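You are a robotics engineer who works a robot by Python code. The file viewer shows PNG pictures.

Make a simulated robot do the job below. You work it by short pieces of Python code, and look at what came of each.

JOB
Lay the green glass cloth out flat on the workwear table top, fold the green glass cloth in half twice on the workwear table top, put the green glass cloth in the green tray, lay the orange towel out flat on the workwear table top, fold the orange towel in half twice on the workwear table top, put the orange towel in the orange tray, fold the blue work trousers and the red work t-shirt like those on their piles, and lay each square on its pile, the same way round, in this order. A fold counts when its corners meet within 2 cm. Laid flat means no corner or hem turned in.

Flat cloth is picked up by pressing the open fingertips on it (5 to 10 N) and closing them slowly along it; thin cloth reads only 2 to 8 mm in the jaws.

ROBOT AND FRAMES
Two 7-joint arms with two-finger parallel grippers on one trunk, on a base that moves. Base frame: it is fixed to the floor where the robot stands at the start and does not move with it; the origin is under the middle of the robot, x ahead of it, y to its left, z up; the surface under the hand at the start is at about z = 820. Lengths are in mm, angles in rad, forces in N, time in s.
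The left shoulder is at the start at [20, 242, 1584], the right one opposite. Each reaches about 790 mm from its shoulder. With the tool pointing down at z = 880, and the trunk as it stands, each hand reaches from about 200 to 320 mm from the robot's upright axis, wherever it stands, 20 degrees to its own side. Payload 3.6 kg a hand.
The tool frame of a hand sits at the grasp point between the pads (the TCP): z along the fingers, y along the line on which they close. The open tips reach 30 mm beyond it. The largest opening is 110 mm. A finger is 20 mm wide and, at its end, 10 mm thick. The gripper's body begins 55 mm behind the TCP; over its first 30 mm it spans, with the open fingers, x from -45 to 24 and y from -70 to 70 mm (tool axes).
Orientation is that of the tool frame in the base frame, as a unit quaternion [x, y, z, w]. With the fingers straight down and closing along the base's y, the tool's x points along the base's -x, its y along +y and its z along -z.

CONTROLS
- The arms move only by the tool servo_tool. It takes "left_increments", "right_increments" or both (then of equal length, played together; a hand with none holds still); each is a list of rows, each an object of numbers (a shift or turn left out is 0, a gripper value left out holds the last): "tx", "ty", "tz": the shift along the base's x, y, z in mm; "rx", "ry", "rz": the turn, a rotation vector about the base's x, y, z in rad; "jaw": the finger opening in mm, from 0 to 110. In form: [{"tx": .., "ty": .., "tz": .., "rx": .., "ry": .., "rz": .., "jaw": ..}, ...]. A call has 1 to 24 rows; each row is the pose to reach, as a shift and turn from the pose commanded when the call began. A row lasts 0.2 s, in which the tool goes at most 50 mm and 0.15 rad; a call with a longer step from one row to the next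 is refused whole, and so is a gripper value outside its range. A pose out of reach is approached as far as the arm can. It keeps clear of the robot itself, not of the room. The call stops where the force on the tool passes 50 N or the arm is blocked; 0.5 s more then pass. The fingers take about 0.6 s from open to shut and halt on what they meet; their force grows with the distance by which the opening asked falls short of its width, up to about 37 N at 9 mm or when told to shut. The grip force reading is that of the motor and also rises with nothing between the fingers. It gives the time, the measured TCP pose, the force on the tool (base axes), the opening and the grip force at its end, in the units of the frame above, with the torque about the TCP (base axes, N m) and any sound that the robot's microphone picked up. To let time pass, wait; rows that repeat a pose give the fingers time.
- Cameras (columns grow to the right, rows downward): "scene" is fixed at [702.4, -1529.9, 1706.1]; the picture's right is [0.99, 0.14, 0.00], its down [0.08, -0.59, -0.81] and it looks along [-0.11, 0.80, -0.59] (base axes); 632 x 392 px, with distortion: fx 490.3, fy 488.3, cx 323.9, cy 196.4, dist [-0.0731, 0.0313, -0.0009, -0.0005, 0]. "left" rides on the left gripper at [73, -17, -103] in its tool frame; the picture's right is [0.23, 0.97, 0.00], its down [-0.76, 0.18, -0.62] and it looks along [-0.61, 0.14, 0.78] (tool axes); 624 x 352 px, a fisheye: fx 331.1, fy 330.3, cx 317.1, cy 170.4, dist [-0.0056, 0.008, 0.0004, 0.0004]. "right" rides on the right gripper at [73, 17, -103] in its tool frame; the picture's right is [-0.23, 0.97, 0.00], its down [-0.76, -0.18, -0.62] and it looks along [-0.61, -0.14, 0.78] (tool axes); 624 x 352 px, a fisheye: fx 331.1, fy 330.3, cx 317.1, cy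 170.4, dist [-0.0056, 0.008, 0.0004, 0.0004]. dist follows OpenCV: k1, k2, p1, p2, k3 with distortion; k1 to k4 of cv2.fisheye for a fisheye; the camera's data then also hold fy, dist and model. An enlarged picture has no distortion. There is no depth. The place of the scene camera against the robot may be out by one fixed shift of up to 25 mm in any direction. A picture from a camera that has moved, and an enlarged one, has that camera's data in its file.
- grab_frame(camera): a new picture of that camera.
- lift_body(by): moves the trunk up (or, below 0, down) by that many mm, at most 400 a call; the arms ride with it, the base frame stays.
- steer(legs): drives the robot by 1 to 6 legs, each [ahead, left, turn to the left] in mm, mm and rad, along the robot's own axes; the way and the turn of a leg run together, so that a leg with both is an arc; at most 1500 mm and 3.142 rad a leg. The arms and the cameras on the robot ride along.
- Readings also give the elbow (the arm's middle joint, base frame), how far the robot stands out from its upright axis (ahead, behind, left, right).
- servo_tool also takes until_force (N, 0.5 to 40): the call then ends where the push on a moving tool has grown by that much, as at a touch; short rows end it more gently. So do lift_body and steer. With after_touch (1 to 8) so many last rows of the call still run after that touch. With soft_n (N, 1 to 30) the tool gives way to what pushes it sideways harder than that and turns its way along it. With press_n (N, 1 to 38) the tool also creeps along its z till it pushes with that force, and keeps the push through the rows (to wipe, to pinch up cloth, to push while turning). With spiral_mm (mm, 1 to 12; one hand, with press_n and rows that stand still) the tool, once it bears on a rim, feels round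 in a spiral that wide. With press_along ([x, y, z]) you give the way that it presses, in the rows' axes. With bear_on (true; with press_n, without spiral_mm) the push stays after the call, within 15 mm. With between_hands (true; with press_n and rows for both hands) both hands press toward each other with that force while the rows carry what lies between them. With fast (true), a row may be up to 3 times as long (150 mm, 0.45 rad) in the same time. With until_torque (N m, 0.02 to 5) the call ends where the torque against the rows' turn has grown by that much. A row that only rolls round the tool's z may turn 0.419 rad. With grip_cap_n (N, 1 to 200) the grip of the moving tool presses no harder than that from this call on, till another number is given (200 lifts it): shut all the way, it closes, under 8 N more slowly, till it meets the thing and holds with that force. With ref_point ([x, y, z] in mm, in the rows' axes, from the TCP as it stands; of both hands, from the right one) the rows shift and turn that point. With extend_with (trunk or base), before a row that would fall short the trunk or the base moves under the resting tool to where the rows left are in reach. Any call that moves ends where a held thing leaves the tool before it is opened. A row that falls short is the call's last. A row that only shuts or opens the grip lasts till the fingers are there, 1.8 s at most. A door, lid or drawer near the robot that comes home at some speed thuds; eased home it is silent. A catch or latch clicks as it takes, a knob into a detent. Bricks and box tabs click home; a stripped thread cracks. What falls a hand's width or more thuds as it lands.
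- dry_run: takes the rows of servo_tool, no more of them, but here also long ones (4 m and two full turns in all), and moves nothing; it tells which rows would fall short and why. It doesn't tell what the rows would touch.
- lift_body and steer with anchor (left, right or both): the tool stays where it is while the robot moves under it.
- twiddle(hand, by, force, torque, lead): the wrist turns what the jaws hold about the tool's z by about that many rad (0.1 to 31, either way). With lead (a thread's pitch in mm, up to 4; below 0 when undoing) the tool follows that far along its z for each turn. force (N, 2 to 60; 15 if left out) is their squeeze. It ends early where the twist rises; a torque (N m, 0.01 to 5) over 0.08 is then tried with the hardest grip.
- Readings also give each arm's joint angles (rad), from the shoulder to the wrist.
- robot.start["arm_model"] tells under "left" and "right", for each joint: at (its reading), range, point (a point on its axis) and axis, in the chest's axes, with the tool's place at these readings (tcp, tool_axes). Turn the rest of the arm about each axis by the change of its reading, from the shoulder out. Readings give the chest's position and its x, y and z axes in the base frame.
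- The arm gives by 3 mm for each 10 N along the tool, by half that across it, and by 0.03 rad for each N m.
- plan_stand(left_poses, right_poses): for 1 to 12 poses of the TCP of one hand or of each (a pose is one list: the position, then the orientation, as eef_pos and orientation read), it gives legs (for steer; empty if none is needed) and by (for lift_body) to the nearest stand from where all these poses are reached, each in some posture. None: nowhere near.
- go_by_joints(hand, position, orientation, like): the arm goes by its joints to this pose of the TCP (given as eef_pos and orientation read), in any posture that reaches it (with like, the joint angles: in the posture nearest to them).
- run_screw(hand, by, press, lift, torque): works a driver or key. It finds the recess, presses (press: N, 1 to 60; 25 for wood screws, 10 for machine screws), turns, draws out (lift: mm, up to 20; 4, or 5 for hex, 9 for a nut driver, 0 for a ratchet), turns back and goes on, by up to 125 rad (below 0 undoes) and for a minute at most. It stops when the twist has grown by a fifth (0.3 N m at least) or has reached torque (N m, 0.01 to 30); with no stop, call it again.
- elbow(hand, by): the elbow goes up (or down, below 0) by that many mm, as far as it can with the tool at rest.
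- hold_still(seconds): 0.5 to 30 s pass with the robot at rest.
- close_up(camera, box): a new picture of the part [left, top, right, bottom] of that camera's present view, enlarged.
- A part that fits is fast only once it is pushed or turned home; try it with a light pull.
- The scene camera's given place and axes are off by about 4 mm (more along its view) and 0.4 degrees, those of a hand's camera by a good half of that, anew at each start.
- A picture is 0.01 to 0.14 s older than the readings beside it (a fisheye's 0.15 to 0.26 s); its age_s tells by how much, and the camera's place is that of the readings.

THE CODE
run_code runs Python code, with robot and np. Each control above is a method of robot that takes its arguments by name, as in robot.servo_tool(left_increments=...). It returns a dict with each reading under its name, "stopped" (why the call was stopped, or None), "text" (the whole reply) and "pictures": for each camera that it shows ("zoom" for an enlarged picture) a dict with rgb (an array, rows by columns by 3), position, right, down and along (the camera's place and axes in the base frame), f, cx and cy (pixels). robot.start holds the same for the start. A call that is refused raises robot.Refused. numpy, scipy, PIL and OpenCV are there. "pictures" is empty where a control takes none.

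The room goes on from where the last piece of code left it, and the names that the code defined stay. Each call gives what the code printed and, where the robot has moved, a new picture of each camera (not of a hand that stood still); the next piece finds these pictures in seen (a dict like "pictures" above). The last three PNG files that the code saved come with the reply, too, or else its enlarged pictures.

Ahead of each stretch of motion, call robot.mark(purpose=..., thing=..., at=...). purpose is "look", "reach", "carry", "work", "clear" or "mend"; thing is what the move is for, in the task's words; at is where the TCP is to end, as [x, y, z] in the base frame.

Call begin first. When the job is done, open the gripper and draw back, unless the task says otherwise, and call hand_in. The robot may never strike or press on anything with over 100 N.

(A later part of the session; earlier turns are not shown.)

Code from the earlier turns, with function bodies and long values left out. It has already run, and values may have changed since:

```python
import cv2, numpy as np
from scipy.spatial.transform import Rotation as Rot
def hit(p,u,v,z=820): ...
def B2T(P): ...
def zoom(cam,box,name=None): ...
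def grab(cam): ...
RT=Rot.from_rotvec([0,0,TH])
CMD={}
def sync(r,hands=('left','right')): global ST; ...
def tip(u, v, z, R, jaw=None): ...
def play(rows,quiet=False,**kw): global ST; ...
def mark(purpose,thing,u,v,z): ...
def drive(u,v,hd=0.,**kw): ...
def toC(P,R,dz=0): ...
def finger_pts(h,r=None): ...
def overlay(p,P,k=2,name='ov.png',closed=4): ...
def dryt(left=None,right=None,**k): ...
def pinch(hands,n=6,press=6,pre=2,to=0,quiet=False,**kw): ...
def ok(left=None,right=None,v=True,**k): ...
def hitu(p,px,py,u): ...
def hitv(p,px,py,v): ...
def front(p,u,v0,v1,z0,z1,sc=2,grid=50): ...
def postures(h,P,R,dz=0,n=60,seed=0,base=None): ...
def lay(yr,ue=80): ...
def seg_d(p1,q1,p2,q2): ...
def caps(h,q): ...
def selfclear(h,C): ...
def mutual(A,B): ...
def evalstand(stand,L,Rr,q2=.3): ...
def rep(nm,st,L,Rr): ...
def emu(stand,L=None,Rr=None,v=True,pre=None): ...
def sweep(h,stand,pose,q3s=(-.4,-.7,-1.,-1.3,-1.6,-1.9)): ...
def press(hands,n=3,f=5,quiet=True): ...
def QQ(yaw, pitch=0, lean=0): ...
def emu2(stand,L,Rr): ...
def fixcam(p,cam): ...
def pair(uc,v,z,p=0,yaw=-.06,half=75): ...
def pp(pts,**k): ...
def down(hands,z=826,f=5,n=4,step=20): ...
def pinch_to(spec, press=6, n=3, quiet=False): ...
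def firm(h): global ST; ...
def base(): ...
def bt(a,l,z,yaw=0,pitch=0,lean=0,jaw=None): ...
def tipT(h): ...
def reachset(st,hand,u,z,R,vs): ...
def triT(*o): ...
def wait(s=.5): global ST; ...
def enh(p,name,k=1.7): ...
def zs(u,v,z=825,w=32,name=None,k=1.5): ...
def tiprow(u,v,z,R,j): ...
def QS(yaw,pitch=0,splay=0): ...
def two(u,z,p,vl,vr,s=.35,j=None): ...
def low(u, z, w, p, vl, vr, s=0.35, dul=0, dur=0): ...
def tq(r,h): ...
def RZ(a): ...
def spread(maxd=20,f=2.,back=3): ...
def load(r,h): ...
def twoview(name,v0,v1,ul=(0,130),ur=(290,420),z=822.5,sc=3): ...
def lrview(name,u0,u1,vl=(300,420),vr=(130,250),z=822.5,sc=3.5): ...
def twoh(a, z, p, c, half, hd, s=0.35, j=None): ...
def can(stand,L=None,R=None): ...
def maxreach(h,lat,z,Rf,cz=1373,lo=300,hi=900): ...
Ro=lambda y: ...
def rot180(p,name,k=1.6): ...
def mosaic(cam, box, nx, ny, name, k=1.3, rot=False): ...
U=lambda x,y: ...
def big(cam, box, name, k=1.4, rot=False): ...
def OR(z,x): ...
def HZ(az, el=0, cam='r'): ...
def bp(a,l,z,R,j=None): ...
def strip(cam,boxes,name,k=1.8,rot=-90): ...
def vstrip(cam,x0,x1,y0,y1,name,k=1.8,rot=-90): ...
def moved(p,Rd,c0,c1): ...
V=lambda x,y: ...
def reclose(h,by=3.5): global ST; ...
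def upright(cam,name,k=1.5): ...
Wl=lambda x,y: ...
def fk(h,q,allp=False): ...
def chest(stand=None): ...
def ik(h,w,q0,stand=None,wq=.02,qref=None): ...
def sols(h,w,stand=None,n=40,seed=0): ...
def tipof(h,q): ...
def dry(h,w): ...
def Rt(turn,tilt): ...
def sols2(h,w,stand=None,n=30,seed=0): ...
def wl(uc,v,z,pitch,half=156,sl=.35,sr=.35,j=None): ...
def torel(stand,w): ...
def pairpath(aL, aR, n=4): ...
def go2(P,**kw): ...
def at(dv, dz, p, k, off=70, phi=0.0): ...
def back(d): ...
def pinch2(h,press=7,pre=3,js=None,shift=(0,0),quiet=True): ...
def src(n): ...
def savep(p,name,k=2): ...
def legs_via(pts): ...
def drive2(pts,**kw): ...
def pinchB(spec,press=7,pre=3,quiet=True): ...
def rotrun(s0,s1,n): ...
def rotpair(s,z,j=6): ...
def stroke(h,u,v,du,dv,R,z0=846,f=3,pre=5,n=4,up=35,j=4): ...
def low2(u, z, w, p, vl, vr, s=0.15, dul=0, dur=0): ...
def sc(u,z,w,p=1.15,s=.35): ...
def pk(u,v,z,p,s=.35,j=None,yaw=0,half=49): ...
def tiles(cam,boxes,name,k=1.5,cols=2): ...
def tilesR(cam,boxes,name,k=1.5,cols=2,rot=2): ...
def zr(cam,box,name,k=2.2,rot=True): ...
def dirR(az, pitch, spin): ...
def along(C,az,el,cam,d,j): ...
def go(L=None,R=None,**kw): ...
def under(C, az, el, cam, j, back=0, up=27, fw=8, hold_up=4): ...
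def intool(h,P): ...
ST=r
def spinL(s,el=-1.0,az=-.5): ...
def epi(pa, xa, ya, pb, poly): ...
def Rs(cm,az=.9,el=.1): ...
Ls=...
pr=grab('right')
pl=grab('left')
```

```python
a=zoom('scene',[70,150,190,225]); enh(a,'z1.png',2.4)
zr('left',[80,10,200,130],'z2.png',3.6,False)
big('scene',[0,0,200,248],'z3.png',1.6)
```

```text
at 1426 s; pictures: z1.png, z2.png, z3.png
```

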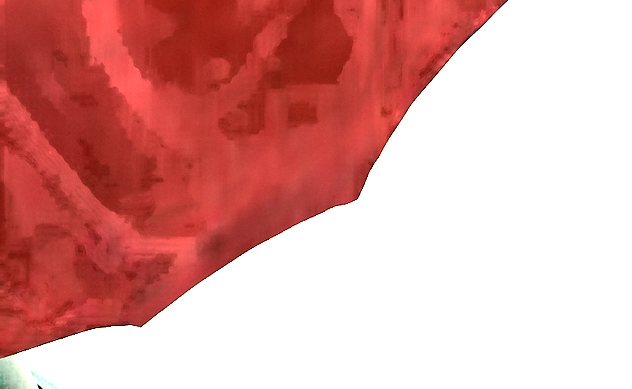

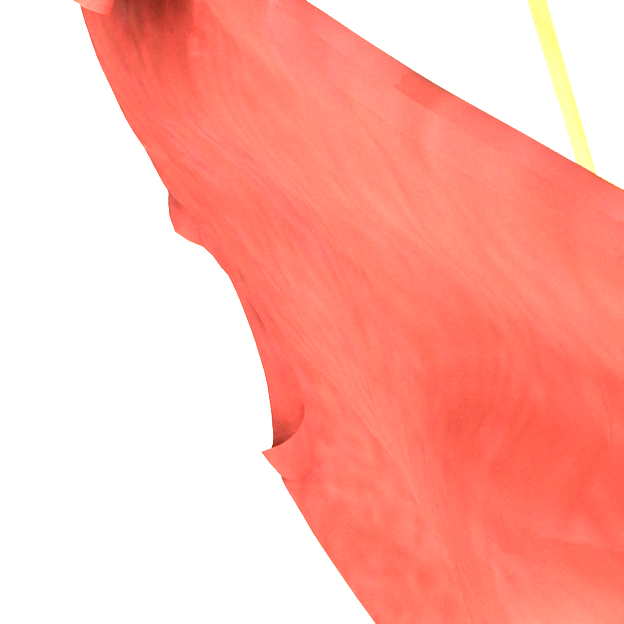

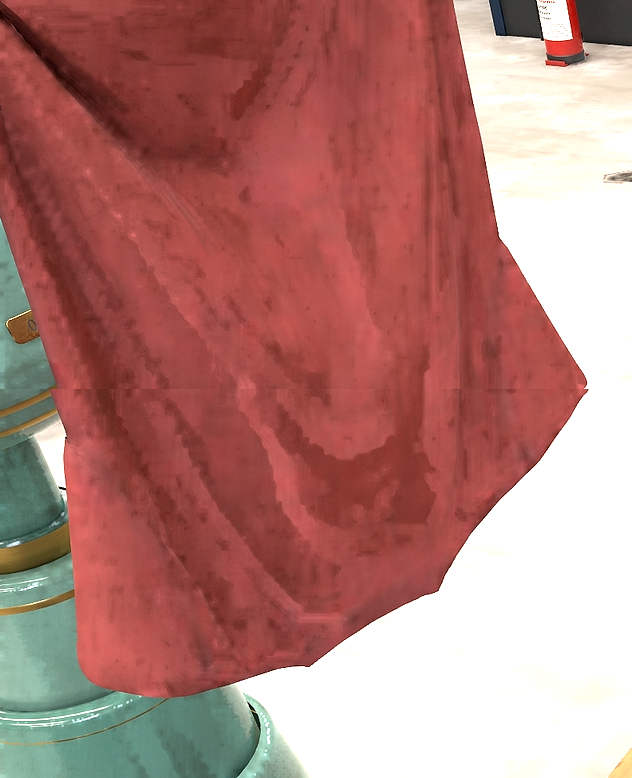

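```python
ps=grab('scene'); k=200/632
for nm,(x,y) in dict(armL=(500,240),tipL=(588,388),shL=(525,465),nL=(438,592),nR=(310,666),shR=(165,696),tipR=(88,682),armR=(65,440)).items():
    print(nm,hitu(ps,x*k,y*k*389/392*392/389,-250).round())
print(tipT('left'),tipT('right'))
mark('work','red work t-shirt',-250,-230,1560)
rows={'left':[(CMD['left'][0]+RT.apply([0,d,0]),CMD['left'][1],0.) for d in np.arange(5,61,5.)]}
r=play(rows,until_force=1.5); sync(r); print(np.linalg.norm(tipT('left')-tipT('right')))
big('scene',[0,0,200,248],'z3.png',1.6)
```

```text
armL [-250. -240. 1147.]
tipL [-250. -145.  944.]
shL [-250. -273.  922.]
nL [-250. -436.  875.]
nR [-250. -605.  912.]
shR [-250. -742.  985.]
tipR [-250. -794. 1037.]
armR [-250. -738. 1203.]
[-250.21 -255.07 1559.47] [-250.52 -685.46 1530.24]
L T [-270.6 -188.5 1580.7] ypr [-1.87 -0.    0.77] F [ 0.5 -0.6 -0.7] w 2.6 gf 37.0 elb [-495.  -33. 1469.]
R T [-269.  -708.4 1527.4] ypr [ 2.28 -1.11 -1.79] F [ 0.1  1.4 -0.8] w 2.4 gf 37.1 elb [ -609. -1002.  1401.]
base [-754.8 -467.8] -0.003 chest z 1377.9 t 1428.7 stopped None
  > left joints allow a turn about the tool's z of: [2.967, -3.665] | stops so far: 1
491.04180983744817
at 1430 s; pictures: scene, left, z3.png
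```

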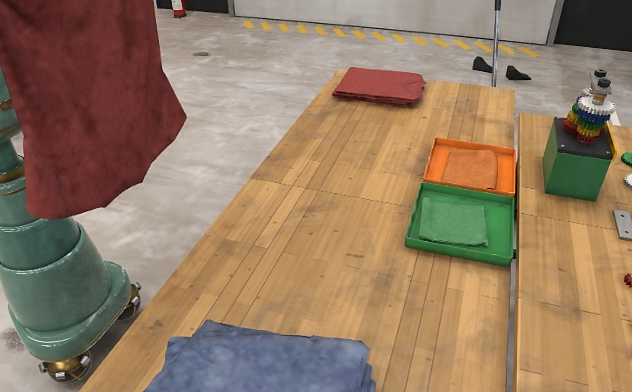

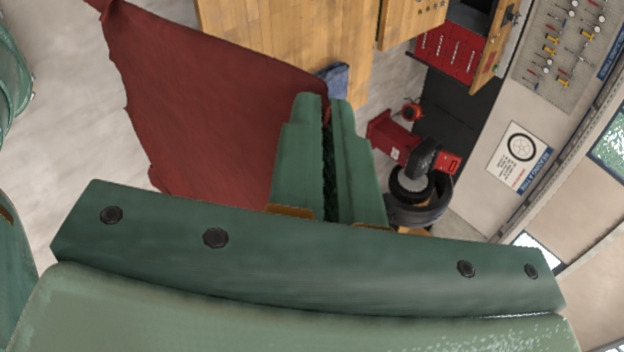

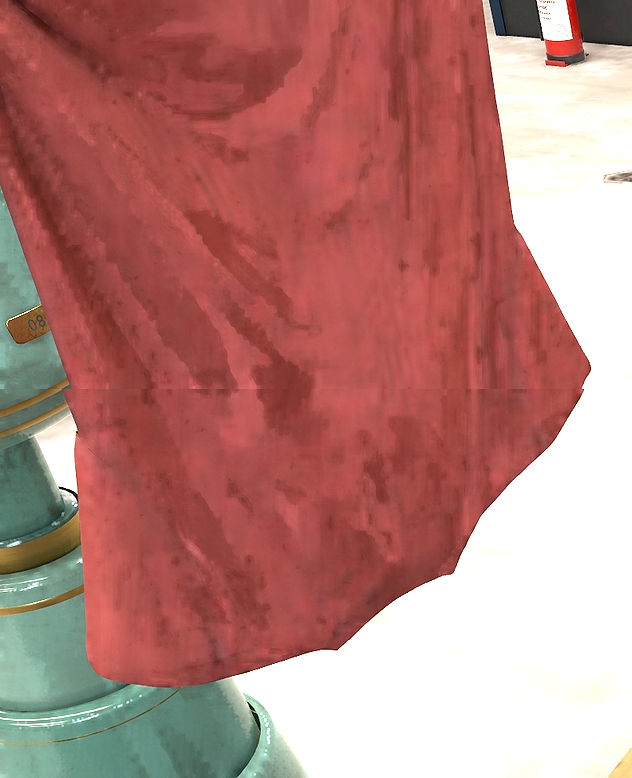

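```python
zr('left',[40,0,240,200],'z1.png',3.2,False); zr('left',[60,0,160,100],'z2.png',3.2,False); pr=grab('right'); savep(pr,'z3.png',2)
```

```text
at 1430 s; pictures: z1.png, z2.png, z3.png
```

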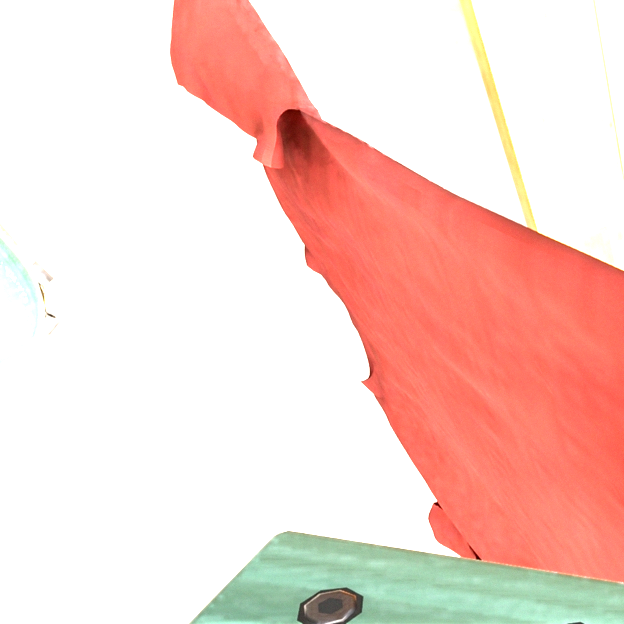

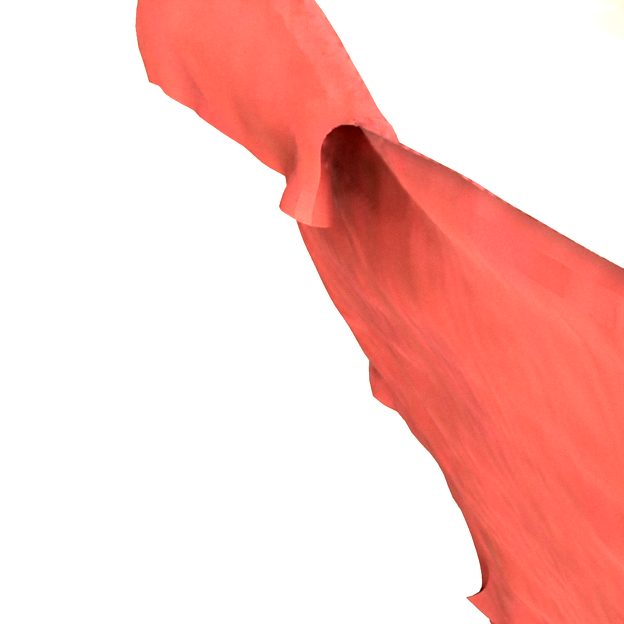

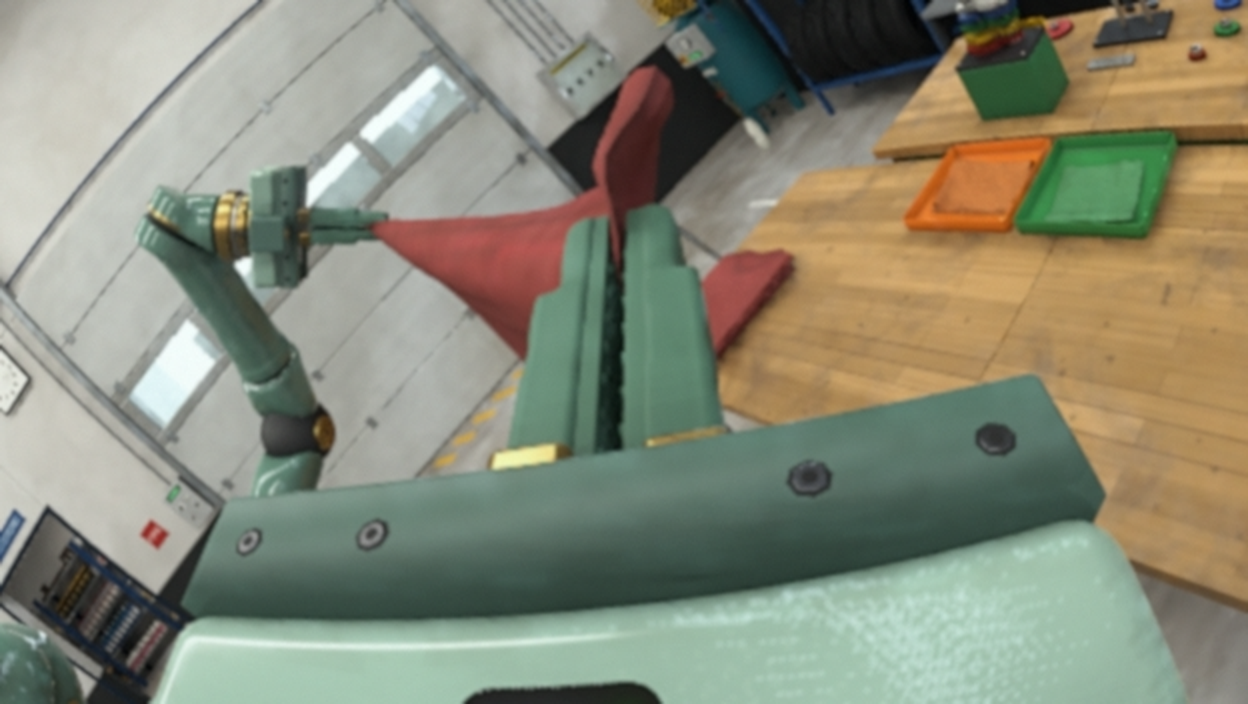

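```python
HD=-1.2; BU=-140
def rel2b(u,dv,hd=None):
    hd=HD if hd is None else hd; du=u-BU
    return du*np.cos(hd)+dv*np.sin(hd), -du*np.sin(hd)+dv*np.cos(hd)
def layp(dv,z,uL=430,sep=488,cm=-3.2):
    f=np.clip((1560-z)/700,0,1)
    return bp(*rel2b(uL,dv),z,HZ(.25,-.35-.5*f,'l')),bp(*rel2b(uL-sep,dv-28*f),z-28*(1-f),HZ(.8-.1*f,-.05-.6*f,cm))
for dv0 in (-440,-480,-520):
    P=[layp(dv0,1575)]; print(dv0,ok([a for a,b in P],None,v=False),ok(None,[b for a,b in P],v=False))
for dv1 in (-260,-300,-340,-380):
    P=[layp(-460,1575),layp(dv1,1380),layp(dv1,1100),layp(dv1,850)]; print(dv1,ok([a for a,b in P],None,v=False),ok(None,[b for a,b in P]))
```

```text
-440 True False
-480 True True
-520 True True
22 rows: right hand would fall short: row 5, 6, 7, 8, 9, 10, 11, 12, 13, 14, 15, 16, 17, 18, 19, 20, 21, 22 (row 5: joint 1, 5 at its end (1 is at the shoulder); short by 31.0 mm and 0.017 rad; another posture of the arm reaches the last pose; with extend_with the robot looks for a place from which the rows are in reach)
-260 True False
21 rows: right hand would fall short: row 5, 6, 7, 8, 9, 10, 11, 12, 13, 14, 15, 16, 17, 18, 19, 20, 21 (row 5: joint 1, 5 at its end (1 is at the shoulder); short by 33.0 mm and 0.035 rad; another posture of the arm reaches the last pose; with extend_with the robot looks for a place from which the rows are in reach)
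-300 True False
21 rows: right hand would fall short: row 5, 6, 7, 8, 9, 10, 11, 12, 13, 14, 15, 16, 17, 18, 19, 20, 21 (row 5: joint 1, 5 at its end (1 is at the shoulder); short by 21.0 mm and 0.017 rad; another posture of the arm reaches the last pose; with extend_with the robot looks for a place from which the rows are in reach)
-340 True False
20 rows: right hand would fall short: row 5, 7, 8, 9, 10, 11, 12, 13, 14, 15, 16, 17, 18, 19 (row 5: joint 1, 3, 5 at its end (1 is at the shoulder); short by 11.0 mm and 0.017 rad; another posture of the arm reaches the last pose; with extend_with the robot looks for a place from which the rows are in reach)
-380 True False
at 1430 s; pictures: scene
```

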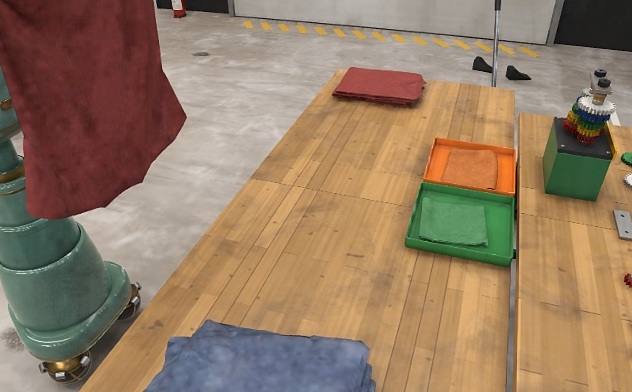

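```python
def layp(dv,z,uL=430,sep=488,cm=-3.2,az=.8,el=-.05,az1=None,el1=-.65):
    f=np.clip((1560-z)/700,0,1); az1=az if az1 is None else az1
    return bp(*rel2b(uL,dv),z,HZ(.25,-.35-.5*f,'l')),bp(*rel2b(uL-sep,dv-28*f),z-28*(1-f),HZ(az+(az1-az)*f,el+(el1-el)*f,cm))
for cm in (-3.6,-3.0,-2.5,-2.0):
    out=[]
    for az,el in((1.2,0),(1.2,-.4),(.8,-.4),(.8,-.7),(1.4,.3)):
        k=dict(cm=cm,az=az,el=el,az1=.8,el1=-.7)
        P=[layp(-500,1575,**k),layp(-320,1380,**k),layp(-320,1100,**k),layp(-320,850,**k)]; out.append(ok(None,[b for a,b in P],v=False))
    print(cm,out)
```

```text
-3.6 [False, False, False, False, False]
-3.0 [False, False, False, False, False]
-2.5 [False, False, False, False, False]
-2.0 [False, False, False, False, False]
at 1430 s; pictures: scene
```

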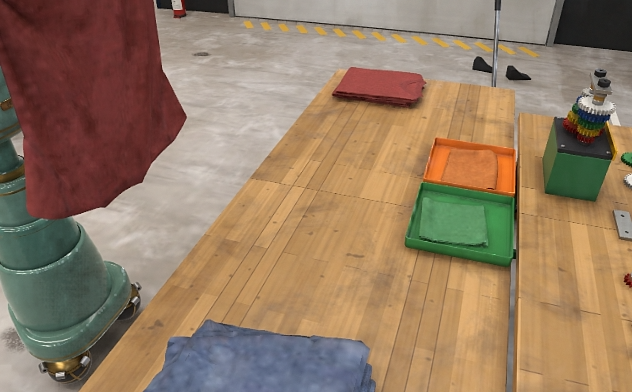

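```python
print(rel2b(-58,-500),rel2b(-58,-320),rel2b(430,-500),rel2b(430,-320))
for cm,az,el in((-2.5,1.2,-.4),(-2.0,.8,-.7),(-3.0,.8,-.7),(-1.6,.8,-.3)):
    k=dict(cm=cm,az=az,el=el,az1=.8,el1=-.7)
    P=[layp(-500,1575,**k),layp(-320,1380,**k),layp(-320,1100,**k),layp(-320,850,**k)]; print(cm,az,el); ok(None,[b for a,b in P])
```

```text
(np.float64(495.73287885070033), np.float64(-104.75167218902425)) (np.float64(327.96584337659965), np.float64(-39.527276383223)) (np.float64(672.5634630353171), np.float64(350.08340176298225)) (np.float64(504.7964275612163), np.float64(415.3077975687835))
-2.5 1.2 -0.4
24 rows: right hand would fall short: row 14, 15, 16, 17, 18, 19, 20, 21, 22, 23, 24 (row 14: joint 3, 4 at its end (1 is at the shoulder); short by 20.0 mm and 0.017 rad; another posture of the arm reaches the last pose; with extend_with the robot looks for a place from which the rows are in reach)
-2.0 0.8 -0.7
24 rows: right hand would fall short: row 15, 16, 17, 18, 19, 20, 21, 22, 23, 24 (row 15: joint 1, 7 at its end (1 is at the shoulder); short by 34.0 mm and 0.0 rad; another posture of the arm reaches the last pose; with extend_with the robot looks for a place from which the rows are in reach)
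-3.0 0.8 -0.7
24 rows: right hand would fall short: row 6, 7, 8, 9, 10, 11, 12, 13, 14, 15, 16, 17, 18, 19, 20, 21, 22, 23, 24 (row 6: joint 5, 7 at its end (1 is at the shoulder); short by 9.0 mm and 0.07 rad; another posture of the arm reaches the last pose; with extend_with the robot looks for a place from which the rows are in reach)
-1.6 0.8 -0.3
24 rows: right hand would fall short: row 15, 16, 17, 18, 19, 20, 21, 22, 23, 24 (row 15: joint 4, 7 at its end (1 is at the shoulder); short by 29.0 mm and 0.0 rad; another posture of the arm reaches the last pose; with extend_with the robot looks for a place from which the rows are in reach)
at 1430 s; pictures: scene
```

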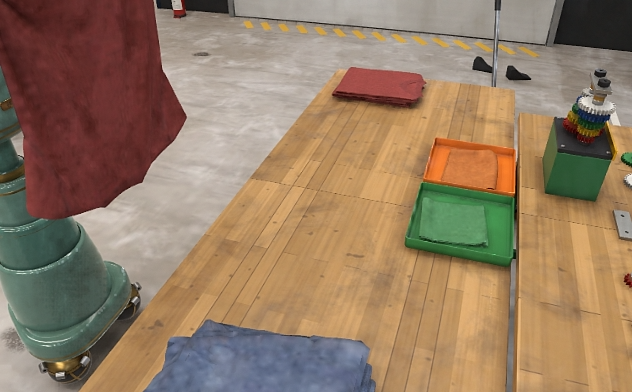

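```python
for cm in (-3.6,-3.2,-2.8,-2.4,-2.0):
    out=[]
    for az,el in((1.1,0),(1.1,-.3),(.8,-.1),(.8,-.4),(.6,0)):
        k=dict(cm=cm,az=az,el=el,az1=.7,el1=-.7)
        P=[layp(-540,1575,**k),layp(-450,1400,**k),layp(-430,1150,**k),layp(-360,850,**k)]; out.append(int(ok(None,[b for a,b in P],v=False)))
    print(cm,out)
print(ok([a for a,b in P]))
```

```text
-3.6 [1, 0, 1, 0, 0]
-3.2 [1, 1, 1, 0, 1]
-2.8 [1, 1, 1, 0, 0]
-2.4 [1, 1, 1, 0, 1]
-2.0 [1, 1, 1, 1, 0]
True
at 1430 s; pictures: scene
```

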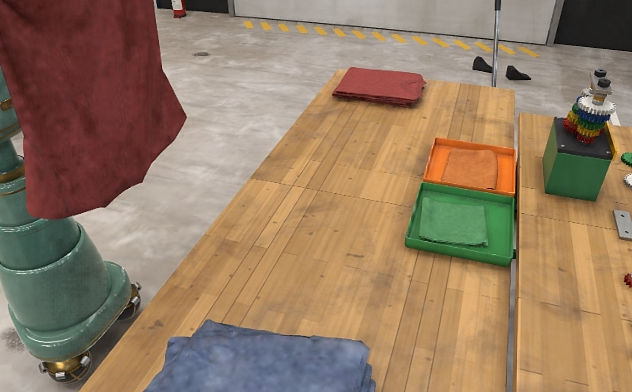

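```python
BU=-148; K=dict(cm=-3.0,az=1.1,el=-.1,az1=.7,el1=-.7)
a,b=layp(-530,1590,**K); L,R=pairpath(a,b,3)
P=[layp(-450,1400,**K),layp(-430,1150,**K),layp(-360,850,**K)]
print(ok(L+[x for x,y in P],R+[y for x,y in P]))
mark('carry','red work t-shirt',430,-735,1590)
r=go(L,R,step=35,quiet=True)
r=drive(BU,-205,HD)
wait(2)
ps=grab('scene'); savep(ps,'z1.png',2); print(tipT('left'),tipT('right'))
```

```text
True
L T [ 396.2 -748.9 1598.7] ypr [-2.55  0.    1.22] F [-2.  -0.4 -1.2] w 2.6 gf 37.0 elb [ 286. -404. 1455.]
R T [-105.6 -751.  1563.1] ypr [-2.3  -1.4   0.97] F [ 1.2 -0.4 -0.8] w 2.4 gf 36.9 elb [-513. -600. 1446.]
base [-146.8 -220.8] -1.235 chest z 1377.9 t 1437.3 stopped None
  > stops so far: 1 | cut short: leg 1
[ 411.68 -771.3  1589.52] [ -76.39 -754.95 1560.27]
at 1439 s; pictures: scene, right, left, z1.png
```

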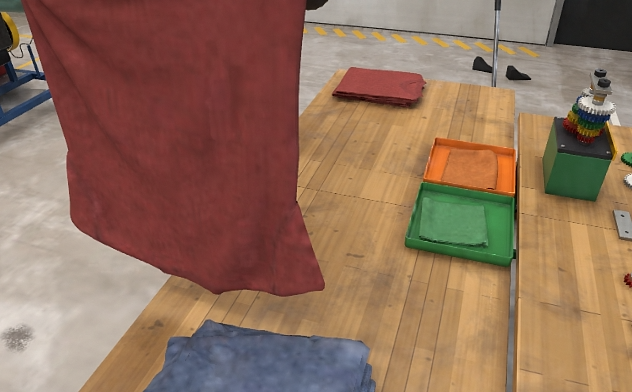

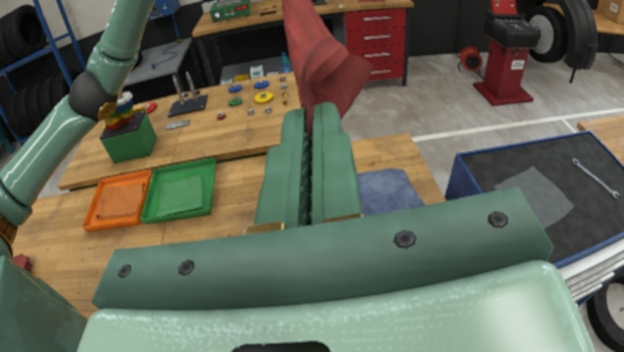

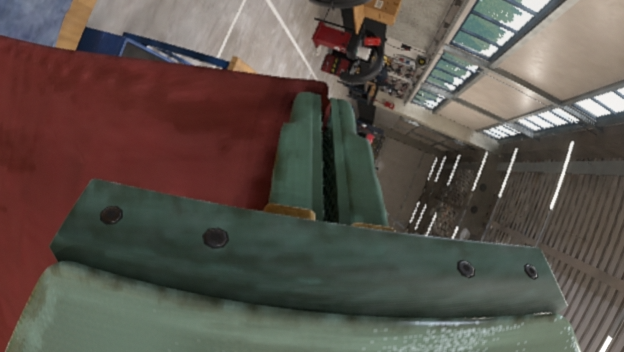

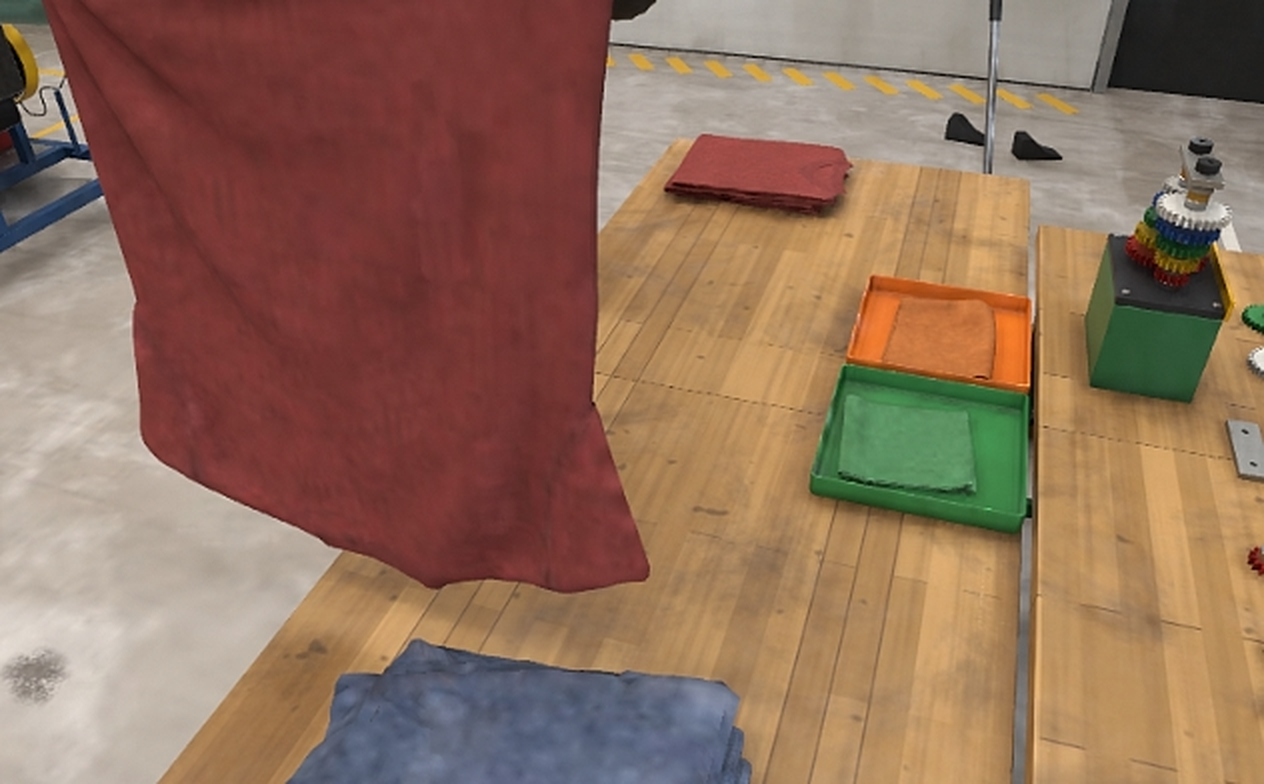

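```python
print(ST['text'][-300:])
def layT(v,z,uL=432,sep=487,cm=-3.0):
    f=np.clip((1560-z)/700,0,1); A=Rot.from_rotvec([0,0,base()[2]])
    return tip(uL,v,z,A*HZ(.25,-.35-.5*f,'l')),tip(uL-sep,v-25*f,z-28*(1-f),A*HZ(1.1-.4*f,-.1-.6*f,cm))
mark('work','red work t-shirt',432,40,850)
r=go2([layT(-745,1550),layT(-662,1465)],quiet=True,step=35)
r=drive(BU,base()[1]+120,HD)
r=go2([layT(base()[1]-440,1350)],step=35)
ps=grab('scene'); savep(ps,'z1.png',2)
```

```text
-293.7, -556.7, 1446.3]
trunk travel left (down, up): [-491.0, 272.0]
robot x, y, heading: [132.7, -247.9, -1.409]
stands out: [712.0, 306.0, 424.0, 542.0]
chest position: [131.4, -259.7, 1377.9]
chest axes: [[0.1607, -0.9865, -0.0313], [0.987, 0.1608, 0.0], [0.005, -0.0308, 0.9995]]
stops so far: 1
L T [ 430.  -498.4 1477.9] ypr [-2.53 -0.01  1.16] F [-2.3  0.3 -1.8] w 2.6 gf 37.5 elb [ 372. -166. 1339.]
R T [ -71.2 -536.  1446.2] ypr [-2.63 -1.34  0.65] F [ 1.7  0.3 -0.3] w 2.4 gf 36.7 elb [-530. -438. 1522.]
base [-149.1  -98.5] -1.201 chest z 1378.3 t 1443.3 stopped None
  > stops so far: 1
L T [ 413.5 -515.4 1367.6] ypr [-2.53 -0.    1.07] F [-2.3  0.1 -1. ] w 2.6 gf 37.1 elb [ 367. -147. 1294.]
R T [ -83.1 -539.5 1338.5] ypr [-2.89 -1.26  0.45] F [ 1.5 -1.1  0.3] w 2.4 gf 37.5 elb [-519. -450. 1522.]
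base [-149.2  -98.6] -1.201 chest z 1377.9 t 1445.3 stopped None
  > left joints allow a turn about the tool's z of: [2.793, -4.712] | right joints allow a turn about the tool's z of: [1.047, -5.585] | stops so far: 1
at 1446 s; pictures: scene, right, left, z1.png
```

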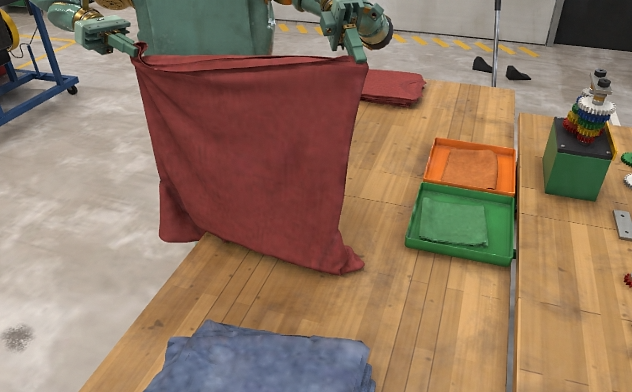

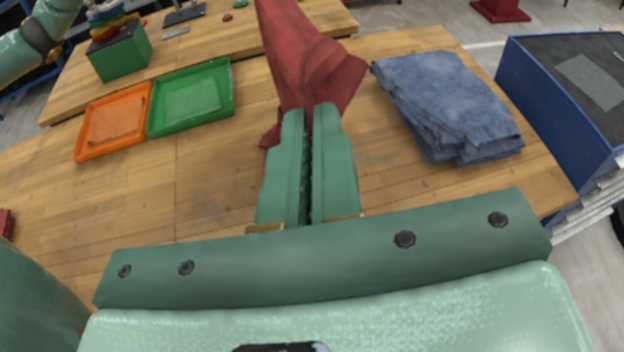

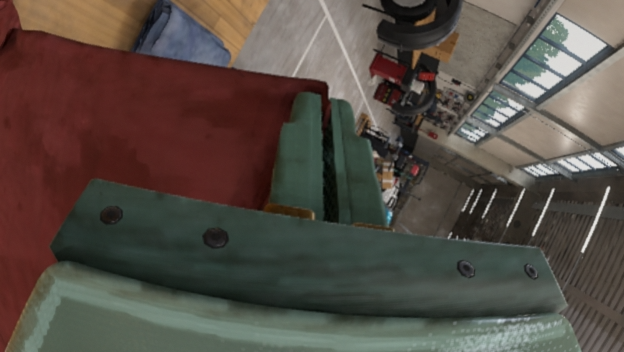

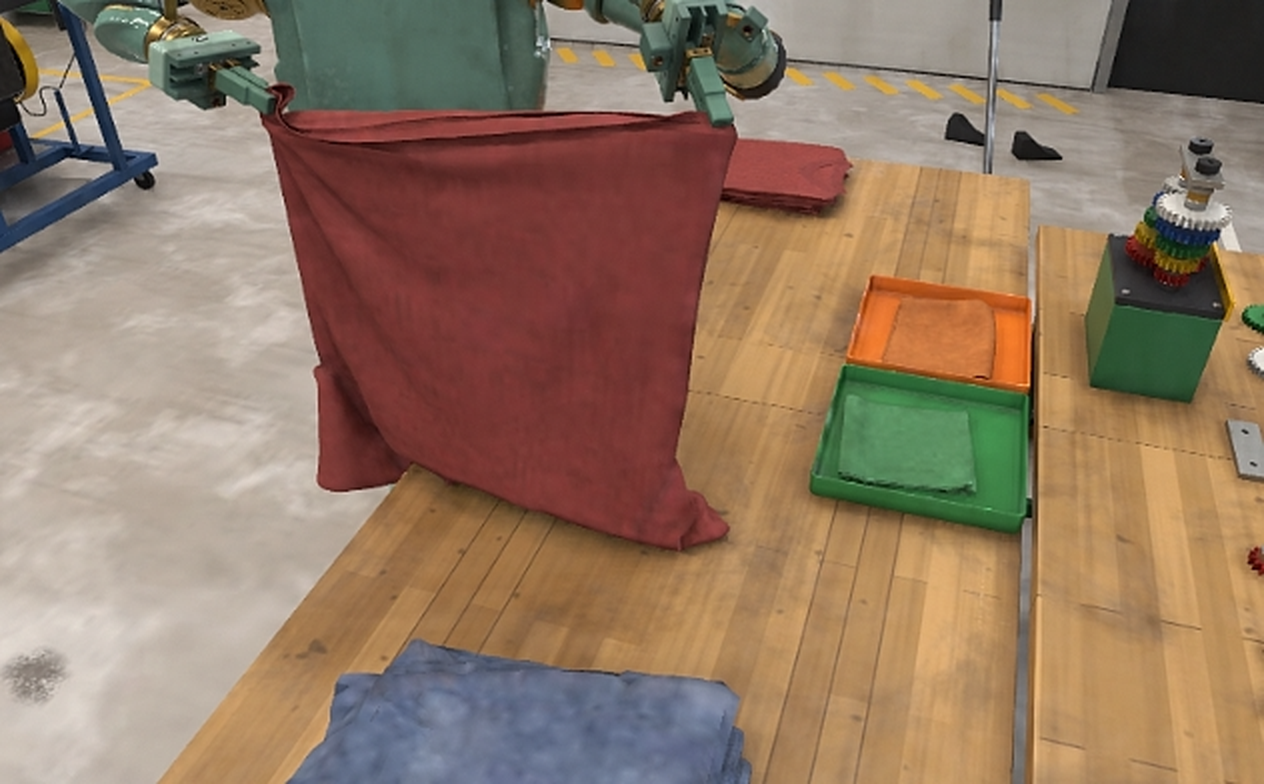

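```python
a=zoom('scene',[150,170,380,313]); enh(a,'z1.png',1.6)
for x,y in((208,234),(225,242),(270,255),(340,274),(364,264)): print(B2T(hit(ps,x,y,824)).round())
zr('right',[230,90,340,200],'z2.png',2.2,False); zr('left',[0,0,160,160],'z3.png',2.6,False)
```

```text
[  15. -509.  824.]
[  76. -524.  824.]
[ 212. -533.  824.]
[ 405. -543.  824.]
[ 454. -489.  824.]
at 1448 s; pictures: z1.png, z2.png, z3.png
```

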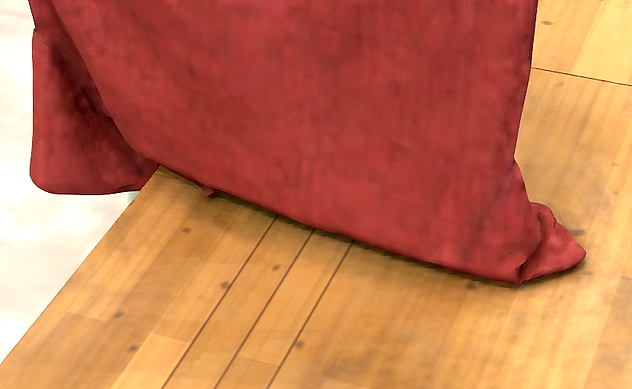

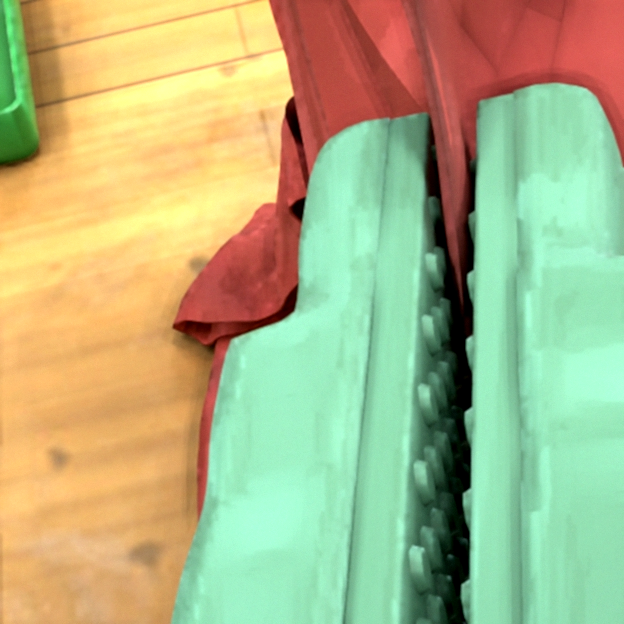

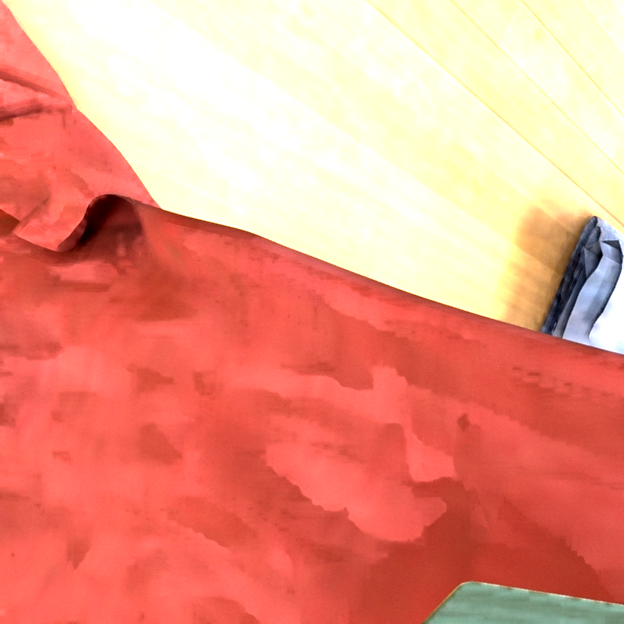

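```python
def layB(dv,z,hd,uL=432,sep=487,cm=-3.0,az=1.1,bu=-148):
    f=np.clip((1560-z)/700,0,1); g=lambda u,d:((u-bu)*np.cos(hd)+d*np.sin(hd),-(u-bu)*np.sin(hd)+d*np.cos(hd))
    return bp(*g(uL,dv),z,HZ(.25,-.3-.55*f,'l')),bp(*g(uL-sep,dv-25*f),z-28*(1-f),HZ(az-.4*f,-.1-.6*f,cm))
for hd in (-1.2,-1.4):
    for z in (1560,1380,1200,1020,850):
        dvs=(-640,-600,-560,-520,-480,-440,-400,-360,-320,-280)
        l=[int(ok([layB(d,z,hd)[0]],None,v=False)) for d in dvs]
        rr=[int(ok(None,[layB(-480,z,hd)[1],layB(d,z,hd)[1]],v=False)) for d in dvs]
        print(hd,z,[d for d,x,y in zip(dvs,l,rr) if x and y],l,rr)
```

```text
-1.2 1560 [-600, -560, -520, -480, -440, -400, -360, -320] [0, 1, 1, 1, 1, 1, 1, 1, 1, 1] [1, 1, 1, 1, 1, 1, 1, 1, 1, 0]
-1.2 1380 [-640, -600, -560, -520, -480, -440, -400] [1, 1, 1, 1, 1, 1, 1, 1, 1, 1] [1, 1, 1, 1, 1, 1, 1, 0, 0, 0]
-1.2 1200 [-640, -600, -560, -520, -480, -440, -400, -360] [1, 1, 1, 1, 1, 1, 1, 1, 1, 1] [1, 1, 1, 1, 1, 1, 1, 1, 0, 0]
-1.2 1020 [-560, -520, -480, -440, -400, -360, -320, -280] [0, 0, 1, 1, 1, 1, 1, 1, 1, 1] [1, 1, 1, 1, 1, 1, 1, 1, 1, 1]
-1.2 850 [-440, -400, -360, -320, -280] [0, 0, 0, 0, 0, 1, 1, 1, 1, 1] [0, 1, 1, 1, 1, 1, 1, 1, 1, 1]
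-1.4 1560 [-640, -600, -560, -520, -480, -440, -400, -360, -320] [1, 1, 1, 1, 1, 1, 1, 1, 1, 1] [1, 1, 1, 1, 1, 1, 1, 1, 1, 0]
-1.4 1380 [-640, -600, -560, -520, -480, -440, -400, -360] [1, 1, 1, 1, 1, 1, 1, 1, 1, 1] [1, 1, 1, 1, 1, 1, 1, 1, 0, 0]
-1.4 1200 [-640, -600, -560, -520, -480, -440, -400, -360, -320] [1, 1, 1, 1, 1, 1, 1, 1, 1, 1] [1, 1, 1, 1, 1, 1, 1, 1, 1, 0]
-1.4 1020 [-640, -600, -560, -520, -480, -440, -400, -360, -320, -280] [1, 1, 1, 1, 1, 1, 1, 1, 1, 1] [1, 1, 1, 1, 1, 1, 1, 1, 1, 1]
-1.4 850 [-520, -480, -440, -400, -360, -320, -280] [0, 0, 0, 1, 1, 1, 1, 1, 1, 1] [0, 0, 1, 1, 1, 1, 1, 1, 1, 1]
at 1448 s; pictures: scene
```

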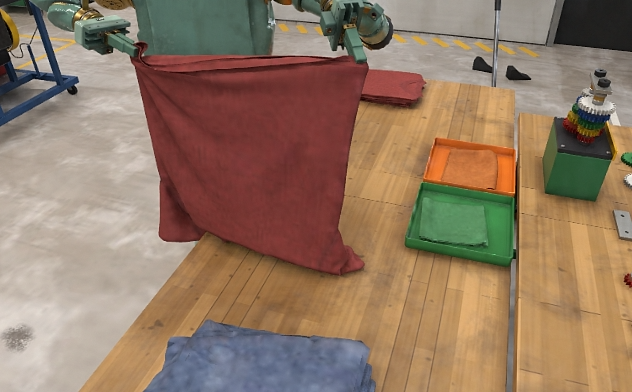

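```python
def layT(v,z,uL=432,sep=487,cm=-3.0):
    f=np.clip((1560-z)/700,0,1); A=Rot.from_rotvec([0,0,base()[2]])
    return tip(uL,v,z,A*HZ(.25,-.3-.55*f,'l')),tip(uL-sep,v-25*f,z-30*(1-f),A*HZ(1.1-.4*f,-.1-.6*f,cm))
mark('mend','red work t-shirt',432,-700,1550)
r=go2([layT(-600,1510),layT(-700,1545)],quiet=True,step=35)
wait(1.2)
ps=grab('scene'); savep(ps,'z1.png',2)
mark('work','red work t-shirt',432,15,850)
r=go2([layT(-680,1505),layT(-495,1340)],step=40,hold=1)
ps=grab('scene'); savep(ps,'z2.png',2)
```

```text
L T [ 413.7 -472.4 1354.1] ypr [-2.52  0.    1.1 ] F [-1.6 -0.4 -0.5] w 2.6 gf 36.9 elb [ 382.  -92. 1293.]
R T [ -82.4 -495.6 1328.2] ypr [-2.9  -1.25  0.44] F [ 1.   0.6 -0.5] w 2.4 gf 37.5 elb [-505. -445. 1538.]
base [-149.2  -98.6] -1.201 chest z 1378.3 t 1455.2 stopped None
  > left joints allow a turn about the tool's z of: [2.793, -4.712] | right joints allow a turn about the tool's z of: [1.222, -5.061] | stops so far: 1
at 1456 s; pictures: scene, right, left, z1.png, z2.png
```

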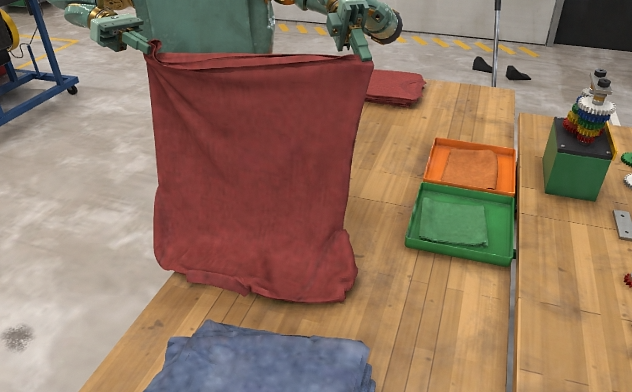

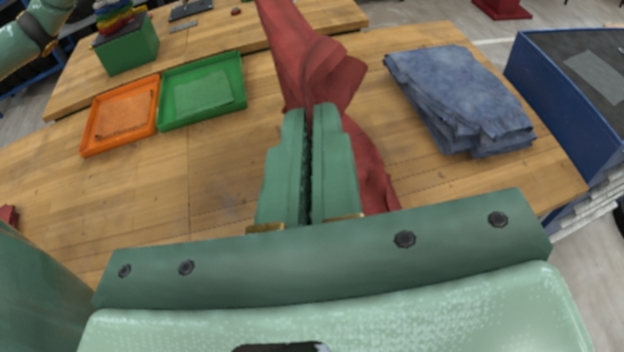

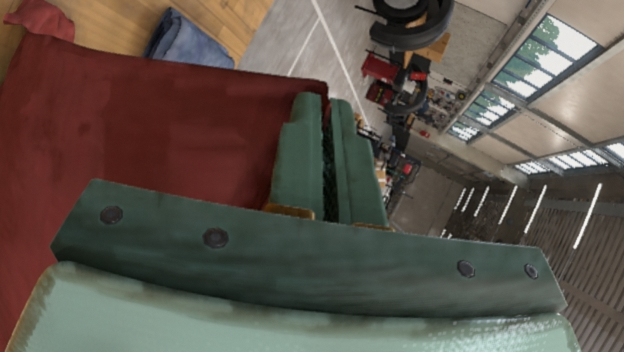

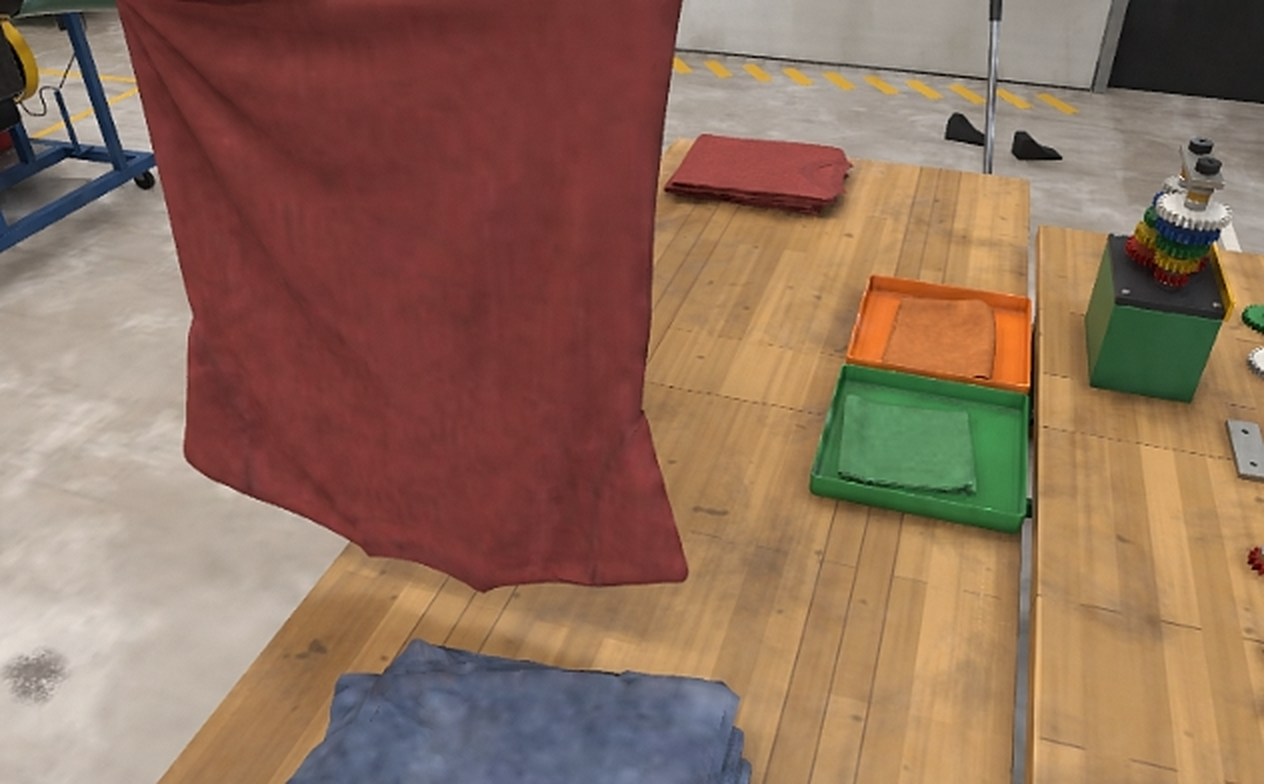

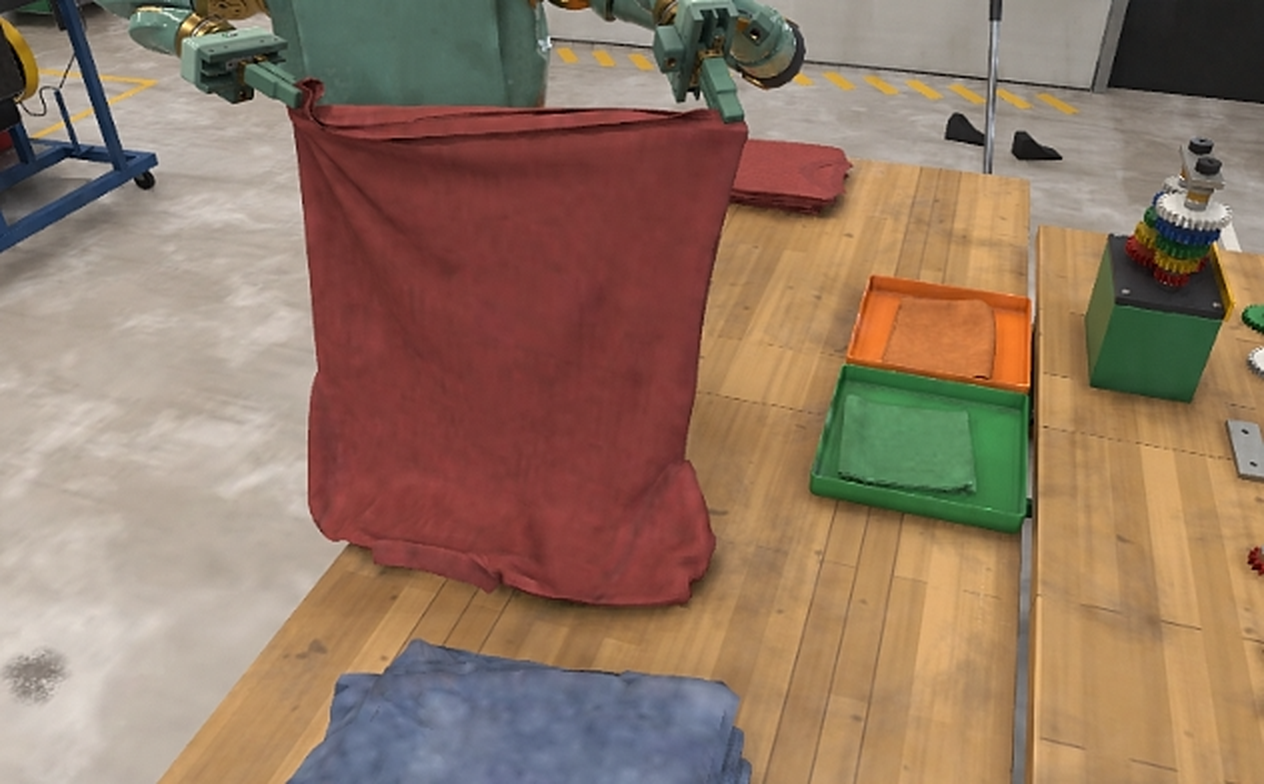

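```python
a=zoom('scene',[140,220,260,295]); enh(a,'z1.png',1.7); b=zoom('scene',[240,225,365,310]); enh(b,'z2.png',1.7)
ps=grab('scene')
for x,y in((187,282),(244,295),(305,303),(345,301),(356,275)): print(B2T(hit(ps,x,y,826)).round())
zr('left',[0,0,130,130],'z3.png',2.6,False)
```

```text
[  56. -689.  826.]
[ 208. -683.  826.]
[ 355. -661.  826.]
[ 443. -626.  826.]
[ 445. -535.  826.]
at 1461 s; pictures: z1.png, z2.png, z3.png
```

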